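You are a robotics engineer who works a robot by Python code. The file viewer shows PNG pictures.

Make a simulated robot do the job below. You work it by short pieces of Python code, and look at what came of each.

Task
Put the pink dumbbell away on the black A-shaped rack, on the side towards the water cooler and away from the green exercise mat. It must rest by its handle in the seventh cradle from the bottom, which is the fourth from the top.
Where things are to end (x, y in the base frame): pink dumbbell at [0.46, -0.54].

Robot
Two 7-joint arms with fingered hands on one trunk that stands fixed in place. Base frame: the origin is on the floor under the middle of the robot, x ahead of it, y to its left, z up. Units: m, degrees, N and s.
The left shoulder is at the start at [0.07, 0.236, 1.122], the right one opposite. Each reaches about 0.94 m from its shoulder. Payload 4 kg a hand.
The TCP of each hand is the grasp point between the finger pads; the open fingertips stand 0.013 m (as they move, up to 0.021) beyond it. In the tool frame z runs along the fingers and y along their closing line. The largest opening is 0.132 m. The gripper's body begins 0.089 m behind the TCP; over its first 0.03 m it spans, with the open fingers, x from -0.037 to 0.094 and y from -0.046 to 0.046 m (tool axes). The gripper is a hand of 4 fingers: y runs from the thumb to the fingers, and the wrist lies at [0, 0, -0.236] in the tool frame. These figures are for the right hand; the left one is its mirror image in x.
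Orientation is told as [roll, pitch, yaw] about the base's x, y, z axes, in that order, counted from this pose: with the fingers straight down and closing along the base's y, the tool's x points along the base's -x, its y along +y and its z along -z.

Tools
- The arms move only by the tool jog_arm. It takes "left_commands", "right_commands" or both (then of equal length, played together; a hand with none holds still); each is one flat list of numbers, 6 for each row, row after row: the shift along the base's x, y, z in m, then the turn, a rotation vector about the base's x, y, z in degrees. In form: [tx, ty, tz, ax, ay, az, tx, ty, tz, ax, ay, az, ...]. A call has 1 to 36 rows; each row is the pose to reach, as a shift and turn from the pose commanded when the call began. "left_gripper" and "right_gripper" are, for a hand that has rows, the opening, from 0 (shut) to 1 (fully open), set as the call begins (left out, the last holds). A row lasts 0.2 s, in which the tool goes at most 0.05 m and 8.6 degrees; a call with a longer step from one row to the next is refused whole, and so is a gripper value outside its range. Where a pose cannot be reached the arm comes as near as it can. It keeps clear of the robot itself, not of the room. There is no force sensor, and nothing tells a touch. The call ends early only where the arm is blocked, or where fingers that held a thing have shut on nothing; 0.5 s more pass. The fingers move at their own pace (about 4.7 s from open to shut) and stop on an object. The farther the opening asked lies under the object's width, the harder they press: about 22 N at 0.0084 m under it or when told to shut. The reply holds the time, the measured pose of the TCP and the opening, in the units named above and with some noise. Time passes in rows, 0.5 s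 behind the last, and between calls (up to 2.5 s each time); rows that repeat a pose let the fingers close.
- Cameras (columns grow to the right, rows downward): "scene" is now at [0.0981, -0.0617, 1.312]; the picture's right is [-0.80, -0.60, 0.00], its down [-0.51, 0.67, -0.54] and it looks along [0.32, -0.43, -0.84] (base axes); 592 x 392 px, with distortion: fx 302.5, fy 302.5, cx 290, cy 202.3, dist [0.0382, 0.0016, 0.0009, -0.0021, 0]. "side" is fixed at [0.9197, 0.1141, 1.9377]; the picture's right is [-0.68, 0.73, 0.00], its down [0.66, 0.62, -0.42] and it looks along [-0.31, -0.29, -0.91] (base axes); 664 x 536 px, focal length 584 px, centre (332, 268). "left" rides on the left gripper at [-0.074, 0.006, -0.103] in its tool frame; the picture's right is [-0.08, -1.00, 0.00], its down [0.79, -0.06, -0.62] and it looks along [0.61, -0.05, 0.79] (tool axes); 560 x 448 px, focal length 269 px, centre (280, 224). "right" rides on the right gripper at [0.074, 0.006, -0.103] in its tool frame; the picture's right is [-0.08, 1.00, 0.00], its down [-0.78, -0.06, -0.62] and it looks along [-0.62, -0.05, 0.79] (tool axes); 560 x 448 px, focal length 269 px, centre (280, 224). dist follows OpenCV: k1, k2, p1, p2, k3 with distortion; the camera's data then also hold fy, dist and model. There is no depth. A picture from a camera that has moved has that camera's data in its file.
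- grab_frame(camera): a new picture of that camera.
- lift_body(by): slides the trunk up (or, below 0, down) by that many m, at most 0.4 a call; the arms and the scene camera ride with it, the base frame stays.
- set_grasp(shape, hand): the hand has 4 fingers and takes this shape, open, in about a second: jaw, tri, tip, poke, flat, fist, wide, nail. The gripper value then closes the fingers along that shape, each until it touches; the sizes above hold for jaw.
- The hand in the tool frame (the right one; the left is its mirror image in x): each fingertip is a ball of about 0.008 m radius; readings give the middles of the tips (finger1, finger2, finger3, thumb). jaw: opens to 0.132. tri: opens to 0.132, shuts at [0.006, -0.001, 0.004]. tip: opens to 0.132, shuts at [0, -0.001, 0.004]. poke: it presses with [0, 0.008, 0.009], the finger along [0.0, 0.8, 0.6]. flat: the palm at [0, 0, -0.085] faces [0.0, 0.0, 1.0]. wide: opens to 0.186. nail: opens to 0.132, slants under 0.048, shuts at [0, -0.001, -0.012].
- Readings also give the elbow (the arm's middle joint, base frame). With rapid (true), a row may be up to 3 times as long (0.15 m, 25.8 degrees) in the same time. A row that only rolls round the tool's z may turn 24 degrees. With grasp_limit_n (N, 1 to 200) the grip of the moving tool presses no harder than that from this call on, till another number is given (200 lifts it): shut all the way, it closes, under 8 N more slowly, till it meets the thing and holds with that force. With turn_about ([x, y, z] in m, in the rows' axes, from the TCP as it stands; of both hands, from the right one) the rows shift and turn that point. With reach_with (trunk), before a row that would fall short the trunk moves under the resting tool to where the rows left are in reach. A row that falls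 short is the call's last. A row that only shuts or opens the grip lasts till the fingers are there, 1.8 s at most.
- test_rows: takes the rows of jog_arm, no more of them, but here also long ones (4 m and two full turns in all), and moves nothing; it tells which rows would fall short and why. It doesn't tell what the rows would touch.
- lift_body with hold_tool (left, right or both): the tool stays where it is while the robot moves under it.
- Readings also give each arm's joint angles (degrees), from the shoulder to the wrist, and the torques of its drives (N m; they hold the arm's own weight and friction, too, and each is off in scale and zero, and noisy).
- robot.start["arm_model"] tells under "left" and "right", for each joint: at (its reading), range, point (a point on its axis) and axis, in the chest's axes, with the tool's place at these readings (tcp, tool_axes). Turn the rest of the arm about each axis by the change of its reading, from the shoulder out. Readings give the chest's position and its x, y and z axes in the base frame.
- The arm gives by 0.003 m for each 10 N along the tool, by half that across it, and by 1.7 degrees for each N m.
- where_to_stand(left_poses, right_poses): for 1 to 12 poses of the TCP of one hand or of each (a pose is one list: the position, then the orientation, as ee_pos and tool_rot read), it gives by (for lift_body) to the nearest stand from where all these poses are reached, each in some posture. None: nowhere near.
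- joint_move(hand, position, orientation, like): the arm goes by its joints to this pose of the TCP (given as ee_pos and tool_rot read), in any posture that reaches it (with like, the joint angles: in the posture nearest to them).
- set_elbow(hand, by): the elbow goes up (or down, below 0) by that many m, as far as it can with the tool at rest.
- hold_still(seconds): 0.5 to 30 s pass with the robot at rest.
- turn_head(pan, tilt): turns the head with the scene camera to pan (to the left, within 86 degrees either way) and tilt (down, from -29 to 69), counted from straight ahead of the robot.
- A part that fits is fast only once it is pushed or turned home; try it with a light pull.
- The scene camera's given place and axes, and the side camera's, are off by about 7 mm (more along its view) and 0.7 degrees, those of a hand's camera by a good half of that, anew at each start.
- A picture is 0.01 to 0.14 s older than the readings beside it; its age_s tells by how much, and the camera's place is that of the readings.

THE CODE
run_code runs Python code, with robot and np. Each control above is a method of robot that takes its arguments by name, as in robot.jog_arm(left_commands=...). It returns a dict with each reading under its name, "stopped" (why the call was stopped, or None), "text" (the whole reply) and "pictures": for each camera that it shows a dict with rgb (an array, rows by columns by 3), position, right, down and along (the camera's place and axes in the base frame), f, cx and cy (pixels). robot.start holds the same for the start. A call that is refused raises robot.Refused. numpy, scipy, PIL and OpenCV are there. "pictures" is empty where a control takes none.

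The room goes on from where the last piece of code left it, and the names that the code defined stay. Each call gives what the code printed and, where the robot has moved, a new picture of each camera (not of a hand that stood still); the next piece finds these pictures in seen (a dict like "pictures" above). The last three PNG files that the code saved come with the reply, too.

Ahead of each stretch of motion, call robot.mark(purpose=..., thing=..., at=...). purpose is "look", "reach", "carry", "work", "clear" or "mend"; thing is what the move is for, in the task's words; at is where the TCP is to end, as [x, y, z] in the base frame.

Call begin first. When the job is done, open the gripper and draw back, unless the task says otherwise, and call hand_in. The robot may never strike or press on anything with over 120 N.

Request:
begin()

```text
The code runs in /workdir/runs/start0.
clock: 0.0
left_ee_pos: [0.56, -0.0211, 1.1009]
left_tool_rot: [0.1, 0.1, 0.0]
left_gripper_width: 0.1317
left_shape: jaw
left_fingertips: [[-0.0231, 0.0741, 0.0052], [0.0001, 0.0743, 0.0048], [0.0219, 0.0744, 0.0052], [-0.0003, -0.0756, 0.0044]]
left_joint angles: [138.5, -10.2, -126.5, 59.1, -83.2, 62.8, -123.5]
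left_joint torques: [22.42, 6.56, 2.43, -4.91, -0.11, -0.07, -0.13]
left_elbow: [0.3098, 0.1501, 1.3626]
right_ee_pos: [0.3603, -0.4297, 1.01]
right_tool_rot: [-0.1, 0.1, 0.0]
right_gripper_width: 0.132
right_shape: jaw
right_fingertips: [[0.023, 0.0738, 0.0054], [0.0003, 0.0738, 0.0054], [-0.0231, 0.0732, 0.0049], [-0.0006, -0.0741, 0.0042]]
right_joint angles: [6.0, 123.0, 10.6, 123.8, -83.7, 36.2, 37.2]
right_joint torques: [6.83, 13.37, 7.15, -4.49, 0.21, 0.06, 0.19]
right_elbow: [0.0802, -0.5237, 1.3185]
trunk travel left (down, up): [-0.601, 0.339]
chest position: [0.0031, -0.0022, 1.1215]
chest axes: [[1.0, 0.0, -0.0028], [0.0, 1.0, 0.002], [0.0028, -0.002, 1.0]]
head pan, tilt: [-53.1, 57.4]
at 0 s; pictures: scene, right, left, side
```

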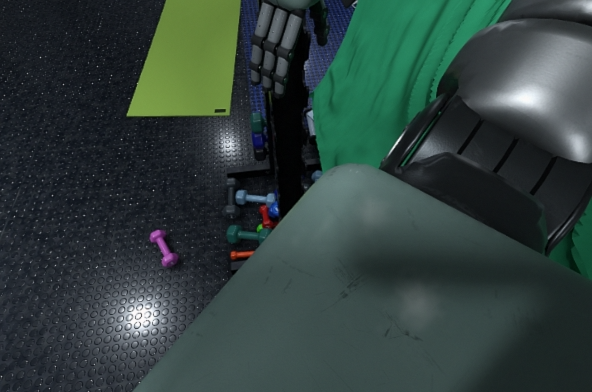

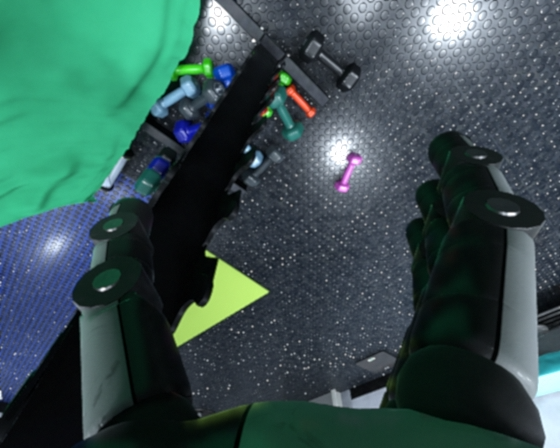

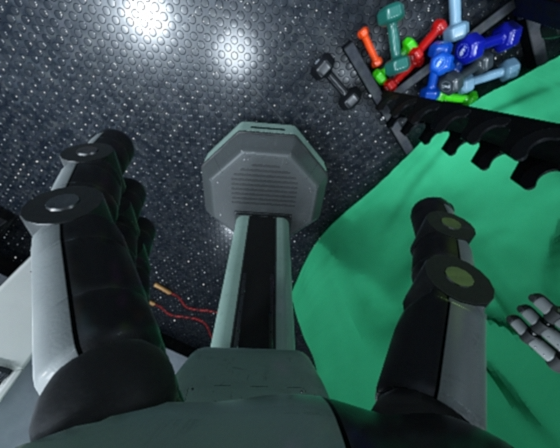

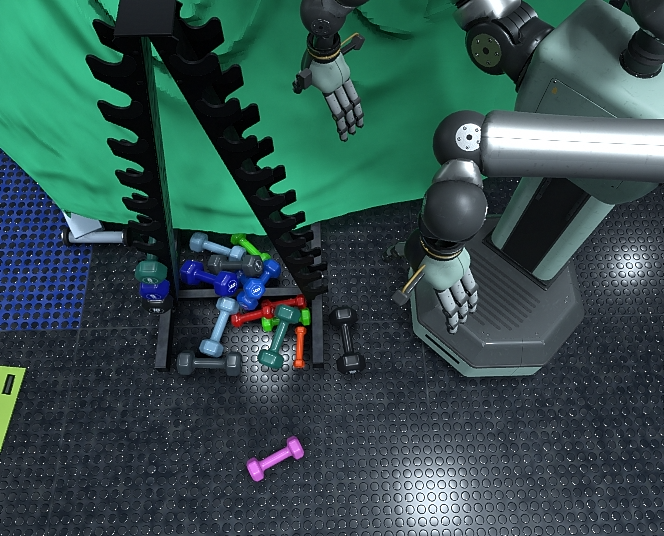

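```python
import cv2, pickle
from PIL import Image
S=robot.start
print(S.keys())
for k,v in S['pictures'].items():
    print(k,{a:(b if a!='rgb' else b.shape) for a,b in v.items()})
print(S['arm_model'])
def crop(p,box,s,name,gamma=1.0):
    im=p['rgb'] if isinstance(p,dict) else p
    x0,y0,x1,y1=box
    c=im[y0:y1,x0:x1].astype(np.float32)/255
    c=(c**gamma*255).astype(np.uint8)
    c=cv2.resize(c,None,fx=s,fy=s,interpolation=cv2.INTER_CUBIC)
    Image.fromarray(c).save(name)
P=S['pictures']
crop(P['side'],(40,0,380,400),3,'a.png',0.5)
crop(P['left'],(300,0,560,220),4,'b.png',0.5)
crop(P['right'],(0,0,400,448),2.5,'c.png',0.5)
```

```text
dict_keys(['stopped', 'text', 'clock', 'left_ee_pos', 'left_tool_rot', 'left_gripper_width', 'left_shape', 'left_fingertips', 'left_joint angles', 'left_joint torques', 'left_elbow', 'right_ee_pos', 'right_tool_rot', 'right_gripper_width', 'right_shape', 'right_fingertips', 'right_joint angles', 'right_joint torques', 'right_elbow', 'trunk travel left (down, up)', 'chest position', 'chest axes', 'head pan, tilt', 'pictures', 'arm_model'])
scene {'position': array([ 0.0981, -0.0617,  1.312 ]), 'right': array([-0.8   , -0.5999,  0.001 ]), 'down': array([-0.5068,  0.6749, -0.5363]), 'along': array([ 0.321 , -0.4296, -0.844 ]), 'f': 302.5, 'cx': 290.0, 'cy': 202.3, 'fy': 302.5, 'dist': array([ 0.0382,  0.0016,  0.0009, -0.0021,  0.    ]), 'model': 'radial', 'age_s': 0.073, 'rgb': (392, 592, 3)}
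right {'position': array([ 0.2856, -0.4236,  1.1144]), 'right': array([0.0788, 0.9969, 0.0011]), 'down': array([ 0.7859, -0.0628,  0.6151]), 'along': array([ 0.6133, -0.0476, -0.7884]), 'f': 268.6, 'cx': 280.0, 'cy': 224.0, 'age_s': 0.092, 'rgb': (448, 560, 3)}
left {'position': array([ 0.6334, -0.0171,  1.2053]), 'right': array([ 0.0779, -0.997 , -0.0011]), 'down': array([-0.7829, -0.0619,  0.6191]), 'along': array([-0.6172, -0.0474, -0.7853]), 'f': 268.6, 'cx': 280.0, 'cy': 224.0, 'age_s': 0.088, 'rgb': (448, 560, 3)}
side {'position': array([0.9197, 0.1141, 1.9377]), 'right': array([-0.6812,  0.7321,  0.    ]), 'down': array([ 0.6649,  0.6186, -0.4186]), 'along': array([-0.3065, -0.2851, -0.9082]), 'f': 584.1, 'cx': 332.0, 'cy': 268.0, 'age_s': 0.106, 'rgb': (536, 664, 3)}
{'left': {'at': [138.46, -10.23, -126.53, 59.15, -83.17, 62.78, -123.48], 'range': [[-66.0, 170.0], [-23.0, 147.0], [-147.0, 147.0], [2.0, 144.0], [-84.0, 84.0], [-115.0, 115.0], [-172.0, 172.0]], 'point': [[0.0669, 0.1644, 0.0001], [0.0669, 0.2377, 0.0], [0.1347, 0.2193, 0.077], [0.3039, 0.1517, 0.241], [0.494, -0.0561, 0.255], [0.5524, -0.0177, 0.2193], [0.5526, -0.0178, 0.1643]], 'axis': [[0.0, -1.0, 0.002], [-0.7503, 0.0013, 0.661], [-0.6505, 0.1761, -0.7388], [0.6728, 0.5849, -0.4531], [-0.3778, -0.2549, -0.8901], [-0.5515, 0.8342, -0.0048], [-0.0042, 0.003, 1.0]], 'slides': [False, False, False, False, False, False, False], 'tcp': [0.5533, -0.0184, -0.0171], 'tool_axes': [[-1.0, 0.0002, -0.0042], [0.0002, 1.0, -0.003], [0.0042, -0.003, -1.0]]}, 'right': {'at': [5.98, 122.96, 10.64, 123.75, -83.72, 36.21, 37.24], 'range': [[-66.0, 170.0], [-23.0, 147.0], [-147.0, 147.0], [2.0, 144.0], [-84.0, 84.0], [-115.0, 115.0], [-172.0, 172.0]], 'point': [[0.0669, -0.1601, 0.0008], [0.0669, -0.2333, 0.0009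], [0.0608, -0.3206, 0.0575], [0.0768, -0.5212, 0.1975], [0.3249, -0.3874, 0.192], [0.3532, -0.4245, 0.129], [0.3535, -0.4247, 0.074]], 'axis': [[0.0, -1.0, 0.002], [-0.9943, -0.0002, -0.107], [-0.0582, -0.838, 0.5426], [-0.2717, 0.5363, 0.7991], [0.4853, -0.6407, 0.5949], [0.7963, 0.6049, 0.0018], [0.0046, -0.0031, -1.0]], 'slides': [False, False, False, False, False, False, False], 'tcp': [0.3543, -0.4252, -0.1074], 'tool_axes': [[-1.0, 0.0002, -0.0046], [0.0002, 1.0, -0.0031], [0.0046, -0.0031, -1.0]]}}
at 0 s; pictures: a.png, b.png, c.png
```

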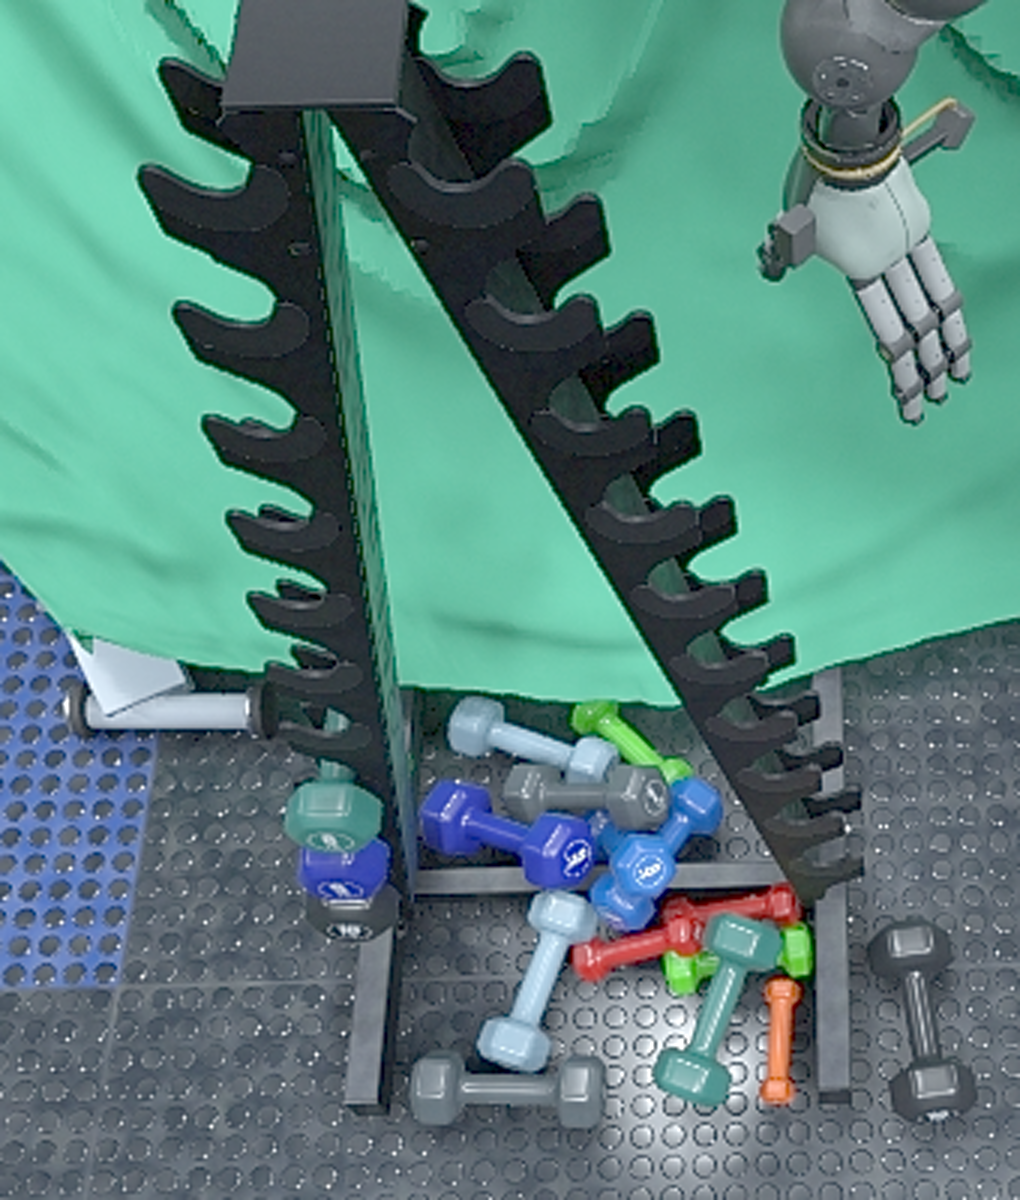

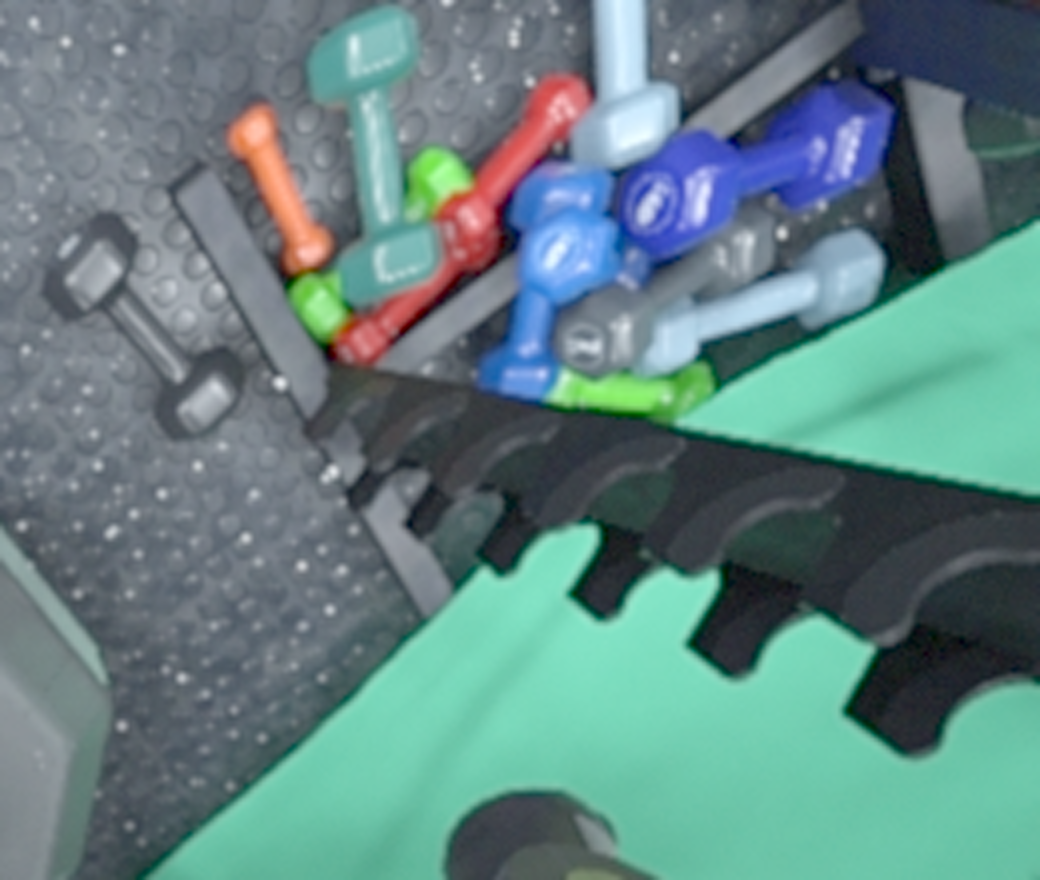

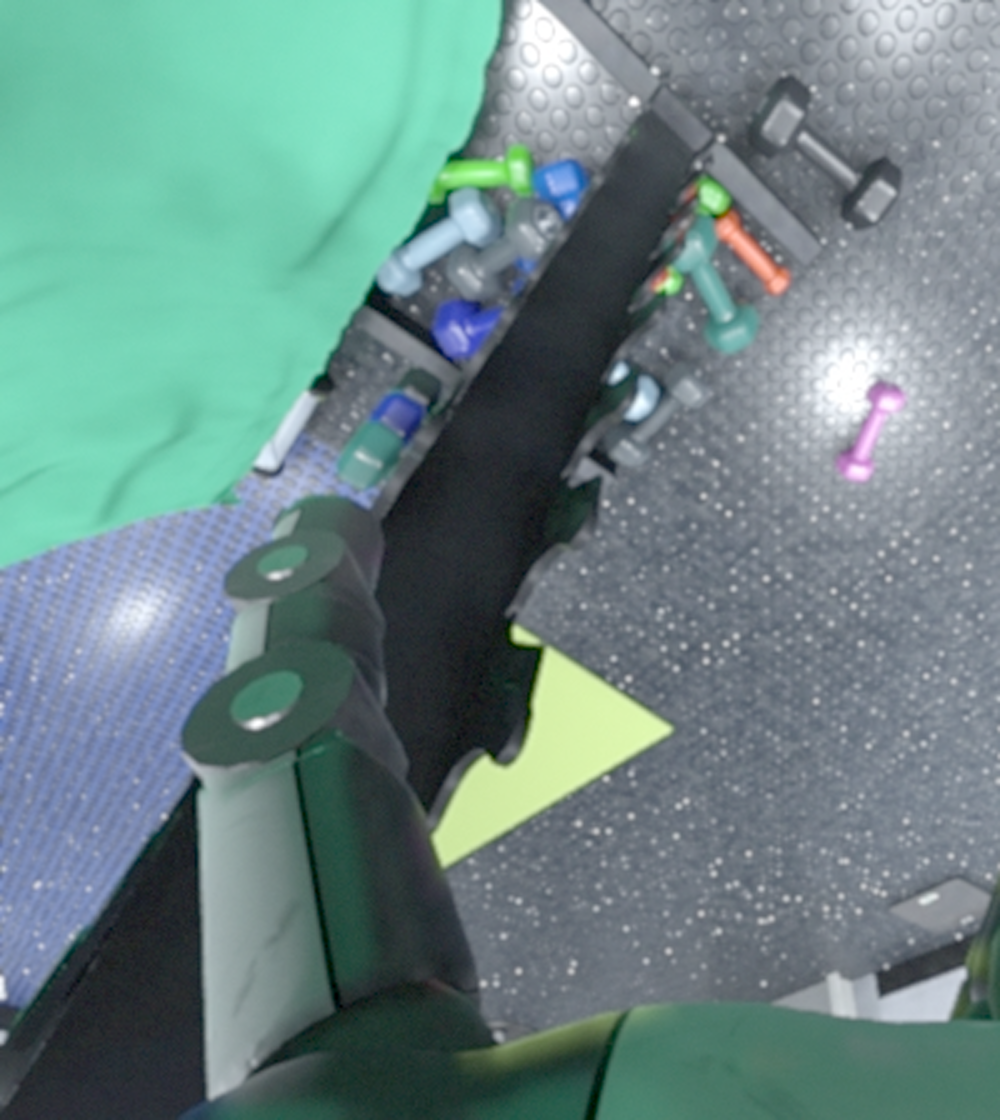

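```python
def grab(cam,n=6):
    ims=[];p=None
    for i in range(n):
        r=robot.grab_frame(camera=cam)
        p=r['pictures'][cam]; ims.append(p['rgb'].astype(np.float32))
    p=dict(p); p['rgb']=np.mean(ims,0)
    return p
def ray(p,uv):
    u,v=uv
    if 'dist' in p and p['dist'] is not None:
        K=np.array([[p['f'],0,p['cx']],[0,p.get('fy',p['f']),p['cy']],[0,0,1]])
        x,y=cv2.undistortPoints(np.array([[[u,v]]],float),K,np.array(p['dist']))[0,0]
    else:
        x=(u-p['cx'])/p['f'];y=(v-p['cy'])/p['f']
    d=p['right']*x+p['down']*y+p['along']
    return np.array(p['position']),d/np.linalg.norm(d)
def proj(p,X):
    X=np.atleast_2d(X)-p['position']
    z=X@p['along'];x=X@p['right']/z;y=X@p['down']/z
    if 'dist' in p and p['dist'] is not None:
        k1,k2,p1,p2,k3=p['dist'];r2=x*x+y*y
        xr=x*(1+k1*r2+k2*r2**2)+2*p1*x*y+p2*(r2+2*x*x)
        yr=y*(1+k1*r2+k2*r2**2)+p1*(r2+2*y*y)+2*p2*x*y
        x,y=xr,yr
    return np.stack([p['cx']+p['f']*x,p['cy']+p['f']*y],1)
def onz(p,uv,z):
    o,d=ray(p,uv);return o+d*(z-o[2])/d[2]
def tri(obs):
    A=np.zeros((3,3));b=np.zeros(3)
    for p,uv in obs:
        o,d=ray(p,uv);M=np.eye(3)-np.outer(d,d);A+=M;b+=M@o
    X=np.linalg.solve(A,b)
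    return X,[np.round(proj(p,X)[0]-uv,1) for p,uv in obs]
def crop(p,box,s,name,gamma=1.0,pts=None,grid=0,gain=1.0,lines=None):
    im=p['rgb'] if isinstance(p,dict) else p
    x0,y0,x1,y1=box
    c=np.clip(im[y0:y1,x0:x1].astype(np.float32)/255*gain,0,1)
    c=cv2.resize(c**gamma,None,fx=s,fy=s,interpolation=cv2.INTER_CUBIC)
    c=np.ascontiguousarray((np.clip(c,0,1)*255).astype(np.uint8))
    f=lambda u,v:(int(round((u-x0+0.5)*s-0.5)),int(round((v-y0+0.5)*s-0.5)))
    if grid:
        for u in range((x0//grid+1)*grid,x1,grid):
            a=f(u,y0);cv2.line(c,(a[0],0),(a[0],8),(255,255,0),1);cv2.putText(c,str(u),(a[0]-12,20),0,0.4,(255,255,0),1)
            for v in range((y0//grid+1)*grid,y1,grid):
                cv2.circle(c,f(u,v),1,(255,255,0),-1)
        for v in range((y0//grid+1)*grid,y1,grid):
            a=f(x0,v);cv2.line(c,(0,a[1]),(8,a[1]),(255,255,0),1);cv2.putText(c,str(v),(10,a[1]+4),0,0.4,(255,255,0),1)
    if pts is not None:
        for q in pts: cv2.circle(c,f(*q),2,(255,0,0),-1)
    if lines is not None:
        for L,col in lines:
            L=np.array([f(*q) for q in L],np.int32);cv2.polylines(c,[L],False,col,1,cv2.LINE_AA)
    Image.fromarray(c).save(name)
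np.set_printoptions(precision=4,suppress=True)
G={c:grab(c) for c in ['side','left','right','scene']}
crop(G['side'],(230,420,320,495),10,'a.png',0.8,grid=10)
crop(G['side'],(150,0,300,170),7,'b.png',0.5,grid=10,gain=2)
crop(G['side'],(220,140,350,310),7,'c.png',0.5,grid=10,gain=2)
print(onz(G['side'],(255,469),0.025),onz(G['side'],(295,448),0.025))
print(onz(G['scene'],(157,236),0.025),onz(G['scene'],(170,260),0.025))
print(onz(G['right'],(342,186),0.025),onz(G['right'],(354,159),0.025))
```

```text
[ 0.9417 -0.1926  0.025 ] [ 0.8119 -0.1456  0.025 ]
[ 0.9715 -0.196   0.025 ] [ 0.8322 -0.1524  0.025 ]
[ 0.9333 -0.1854  0.025 ] [ 0.8028 -0.1419  0.025 ]
at 0 s; pictures: a.png, b.png, c.png
```

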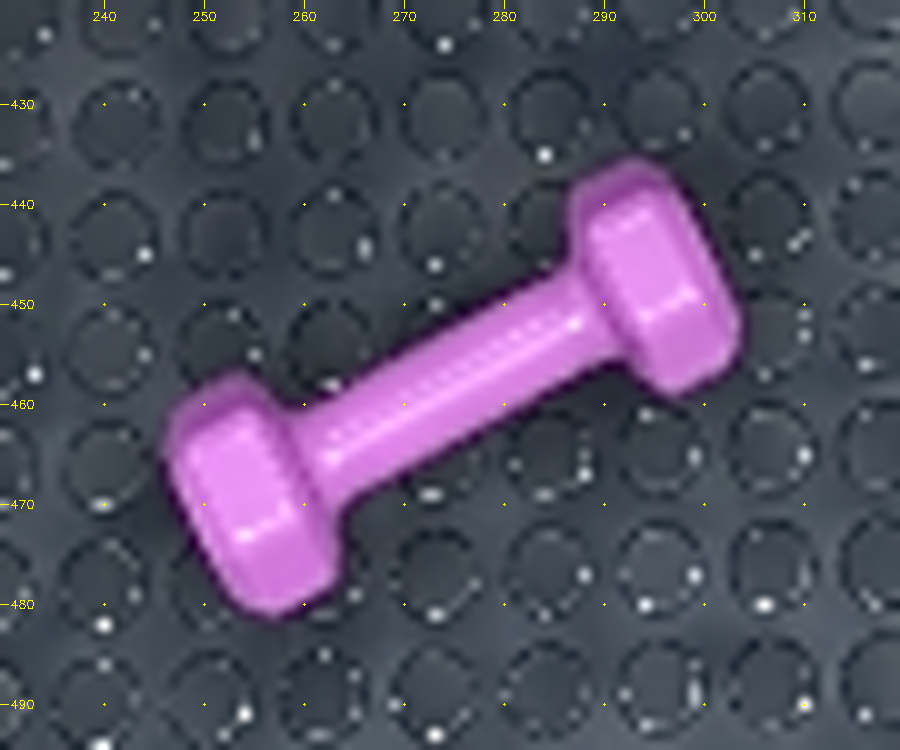

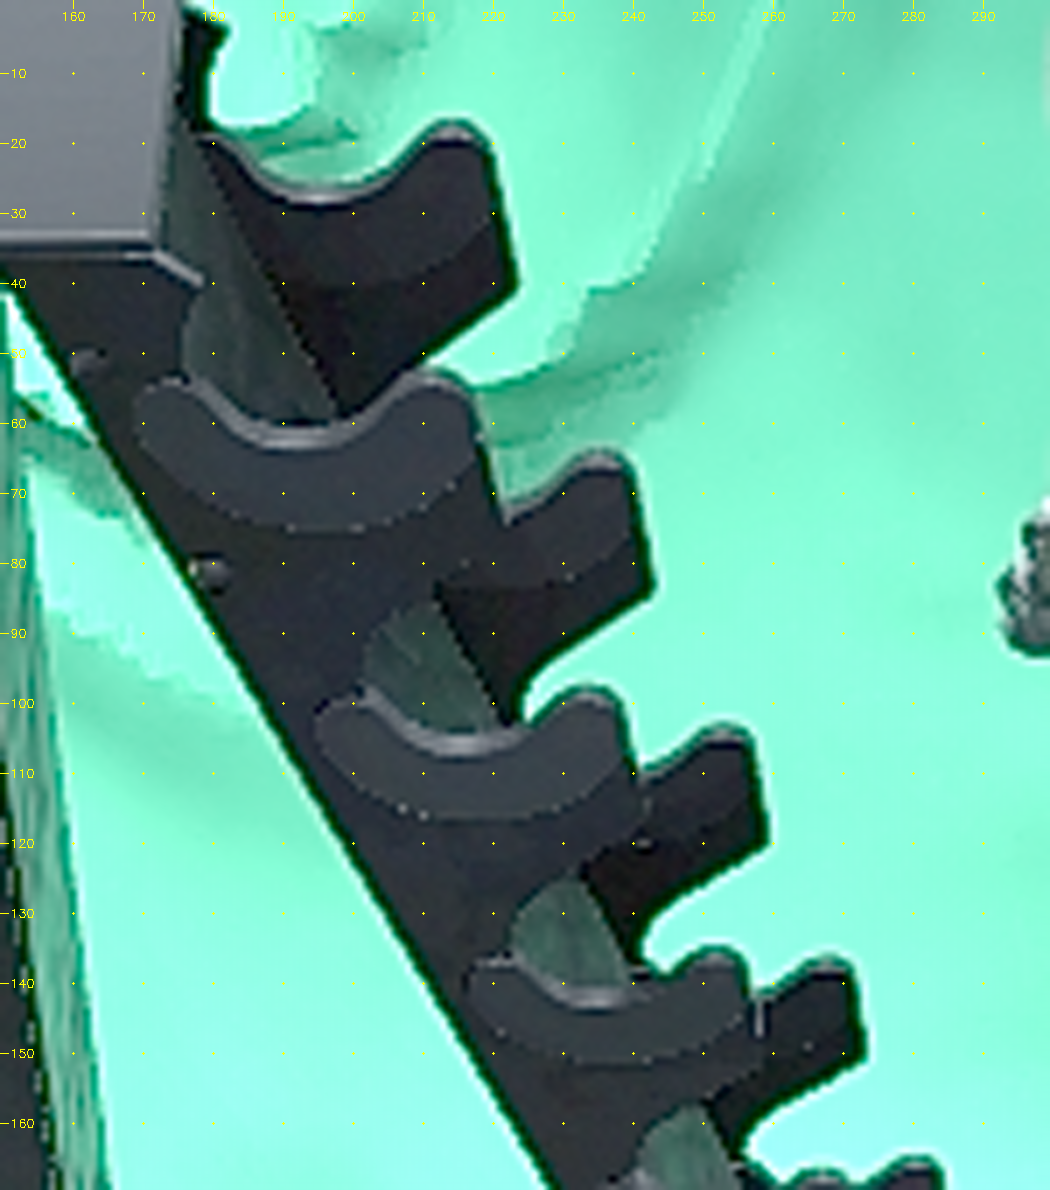

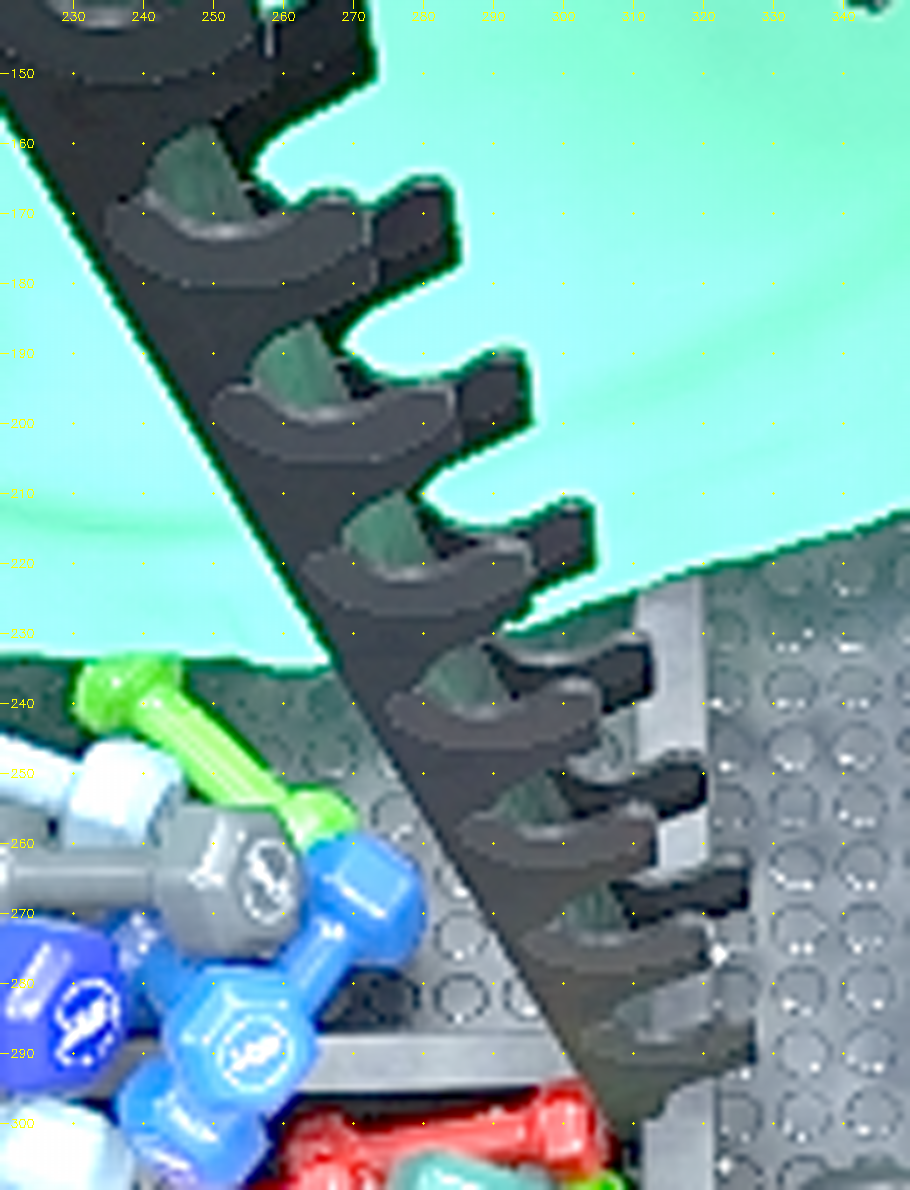

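```python
from scipy.spatial.transform import Rotation as Rot
from scipy.optimize import least_squares
R0=np.array([[-1,0,0],[0,1,0],[0,0,-1.]])
def rpy2R(r): return Rot.from_euler('xyz',r,degrees=True).as_matrix()@R0
def R2rpy(R): return Rot.from_matrix(R@R0.T).as_euler('xyz',degrees=True)
AM=S['arm_model']
def fk(hand,q,chest=np.array(S['chest position']),cax=np.array(S['chest axes']),all=False):
    m=AM[hand];R=np.eye(3);t=np.zeros(3);pts=[];axs=[]
    for i in range(7):
        p=np.array(m['point'][i]);a=np.array(m['axis'][i]);a=a/np.linalg.norm(a)
        pts.append(R@p+t);axs.append(R@a)
        Ri=Rot.from_rotvec(a*np.radians(q[i]-m['at'][i])).as_matrix()
        t=R@(p-Ri@p)+t;R=R@Ri
    C=cax.T
    tcp=C@(R@np.array(m['tcp'])+t)+chest;Rt=C@R@np.array(m['tool_axes']).T
    if all: return tcp,Rt,np.array(pts)@C.T+chest,np.array(axs)@C.T
    return tcp,Rt
print(fk('right',S['right_joint angles']))
print(fk('right',[0,0,0,0,0,0,0],all=True))
for pos in ([0.872,-0.166,0.035],[0.85,-0.158,0.035],[0.807,-0.144,0.035]):
  for pitch in (0,-20,-30,-40,-50,-60):
    for yaw in (-20,0):
        r=robot.where_to_stand(right_poses=[pos+[0,pitch,yaw]])
        r2=robot.where_to_stand(left_poses=[pos+[0,pitch,yaw]])
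        print(pos,pitch,yaw,r['text'][:100],'|',r2['text'][:100])
```

```text
(array([ 0.3569, -0.4272,  1.0122]), array([[-1.    , -0.001 ,  0.0014],
       [-0.0009,  1.    , -0.002 ],
       [-0.0014, -0.002 , -1.    ]]))
(array([ 0.07  , -0.2354,  0.1794]), array([[-0.0002,  1.    , -0.    ],
       [ 1.    ,  0.0002, -0.0001],
       [-0.0001, -0.    , -1.    ]]), array([[ 0.07  , -0.1623,  1.1218],
       [ 0.07  , -0.2355,  1.1217],
       [ 0.07  , -0.2356,  1.0175],
       [ 0.1014, -0.2355,  0.7744],
       [ 0.07  , -0.2355,  0.4942],
       [ 0.0699, -0.2354,  0.4158],
       [ 0.0699, -0.2355,  0.3608]]), array([[ 0.    , -1.    ,  0.    ],
       [-1.    ,  0.    , -0.    ],
       [ 0.0001,  0.    , -1.    ],
       [ 0.0001, -1.    , -0.    ],
       [-1.    , -0.    , -0.0001],
       [ 0.0001, -1.    ,  0.0001],
       [-0.    , -0.0001, -1.    ]]))
[0.872, -0.166, 0.035] 0 -20 by: None | by: None
[0.872, -0.166, 0.035] 0 0 by: None | by: None
[0.872, -0.166, 0.035] -20 -20 by: None | by: None
[0.872, -0.166, 0.035] -20 0 by: None | by: None
[0.872, -0.166, 0.035] -30 -20 by: None | by: None
[0.872, -0.166, 0.035] -30 0 by: None | by: None
[0.872, -0.166, 0.035] -40 -20 by: None | by: None
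[0.872, -0.166, 0.035] -40 0 by: None | by: None
[0.872, -0.166, 0.035] -50 -20 by: None | by: None
[0.872, -0.166, 0.035] -50 0 by: None | by: None
[0.872, -0.166, 0.035] -60 -20 by: None | by: None
[0.872, -0.166, 0.035] -60 0 by: None | by: None
[0.85, -0.158, 0.035] 0 -20 by: None | by: None
[0.85, -0.158, 0.035] 0 0 by: None | by: None
[0.85, -0.158, 0.035] -20 -20 by: None | by: None
[0.85, -0.158, 0.035] -20 0 by: None | by: None
[0.85, -0.158, 0.035] -30 -20 by: None | by: None
[0.85, -0.158, 0.035] -30 0 by: None | by: None
[0.85, -0.158, 0.035] -40 -20 by: None | by: None
[0.85, -0.158, 0.035] -40 0 by: None | by: None
[0.85, -0.158, 0.035] -50 -20 by: None | by: None
[0.85, -0.158, 0.035] -50 0 by: None | by: None
[0.85, -0.158, 0.035] -60 -20 by: None | by: None
[0.85, -0.158, 0.035] -60 0 by: None | by: None
[0.807, -0.144, 0.035] 0 -20 by: None | by: None
[0.807, -0.144, 0.035] 0 0 by: None | by: None
[0.807, -0.144, 0.035] -20 -20 by: None | by: None
[0.807, -0.144, 0.035] -20 0 by: None | by: None
[0.807, -0.144, 0.035] -30 -20 by: None | by: None
[0.807, -0.144, 0.035] -30 0 by: None | by: None
[0.807, -0.144, 0.035] -40 -20 by: None | by: None
[0.807, -0.144, 0.035] -40 0 by: -0.6 | by: None
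[0.807, -0.144, 0.035] -50 -20 by: None | by: None
[0.807, -0.144, 0.035] -50 0 by: -0.6 | by: None
[0.807, -0.144, 0.035] -60 -20 by: None | by: None
[0.807, -0.144, 0.035] -60 0 by: -0.6 | by: None
at 0 s; pictures: scene, side
```

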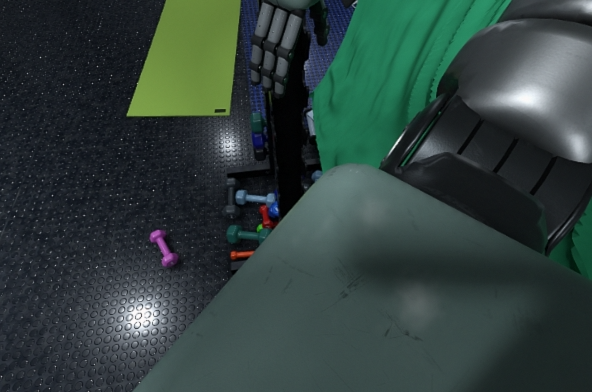

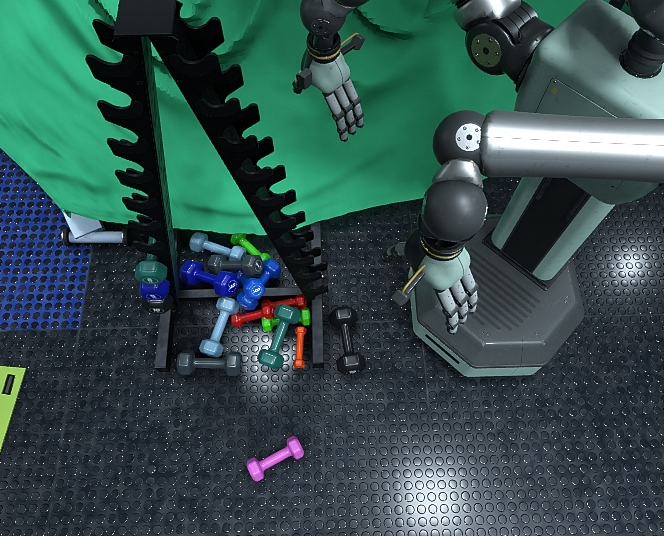

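```python
crop(G['left'],(400,70,560,210),7,'a.png',0.5,grid=10,gain=2.5)
crop(G['left'],(300,0,460,160),7,'b.png',0.5,grid=10,gain=1.5)
crop(G['side'],(140,220,380,390),5,'c.png',0.6,grid=10,gain=1.3)
```

```text
at 0 s; pictures: a.png, b.png, c.png
```

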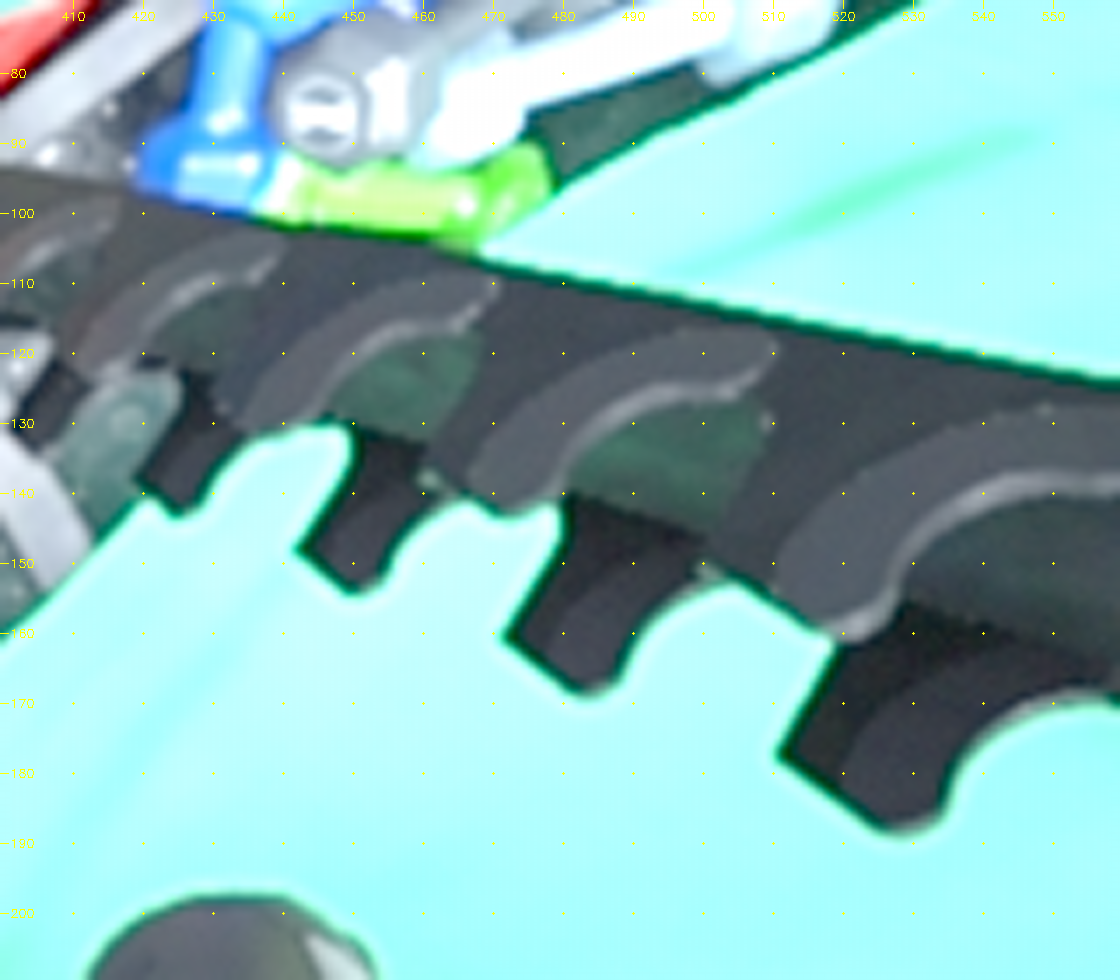

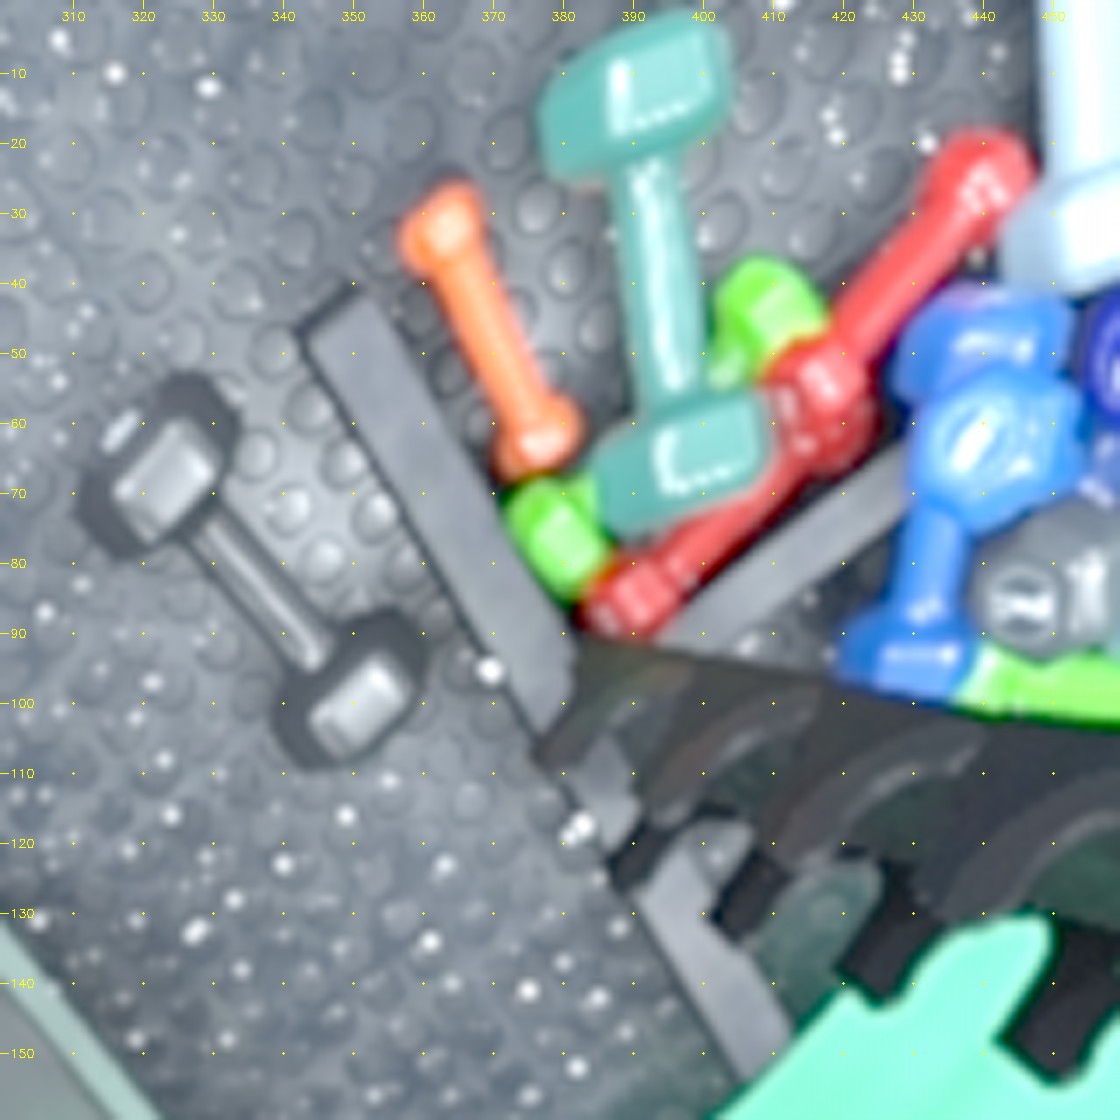

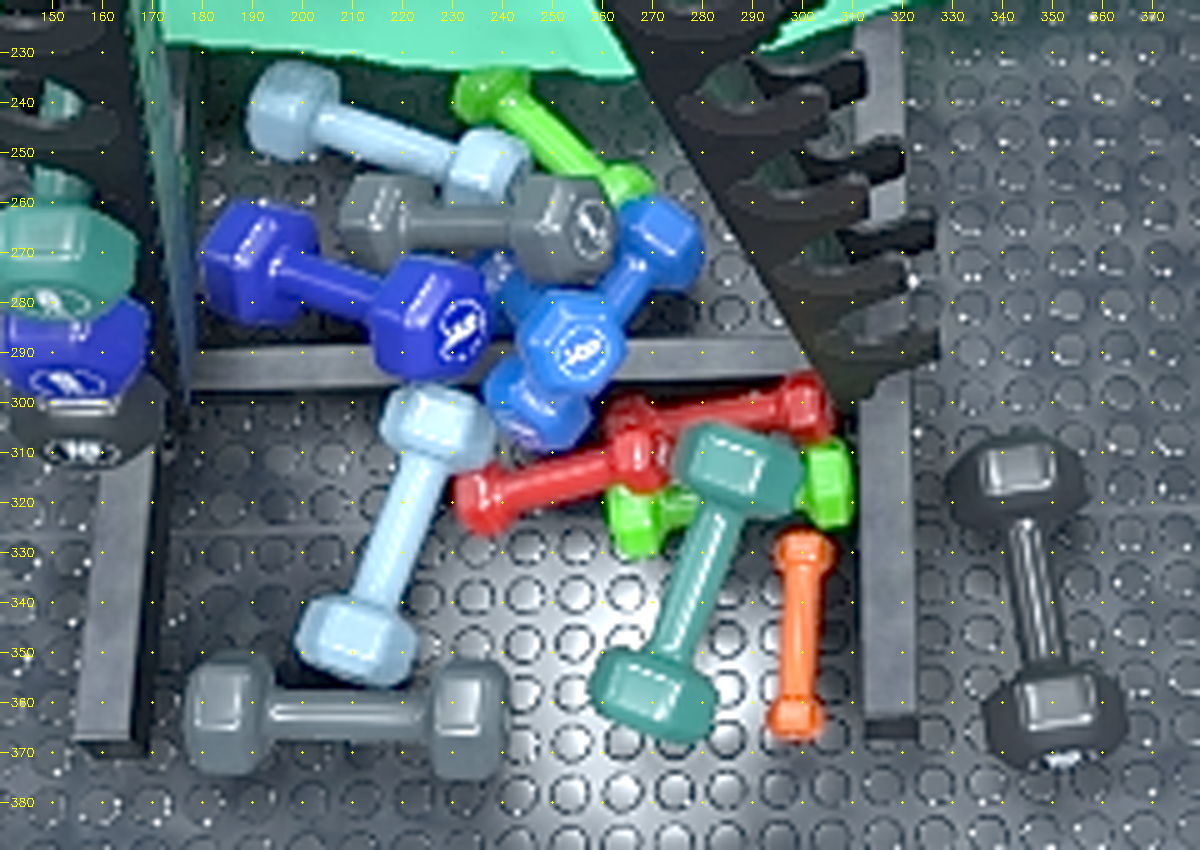

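```python
crop(G['right'],(220,20,380,200),6,'a.png',0.6,grid=10,gain=1.1)
crop(G['right'],(130,130,290,350),5,'b.png',0.5,grid=10,gain=4)
crop(G['scene'],(120,95,290,285),6,'c.png',0.6,grid=10,gain=1.3)
```

```text
at 0 s; pictures: a.png, b.png, c.png
```

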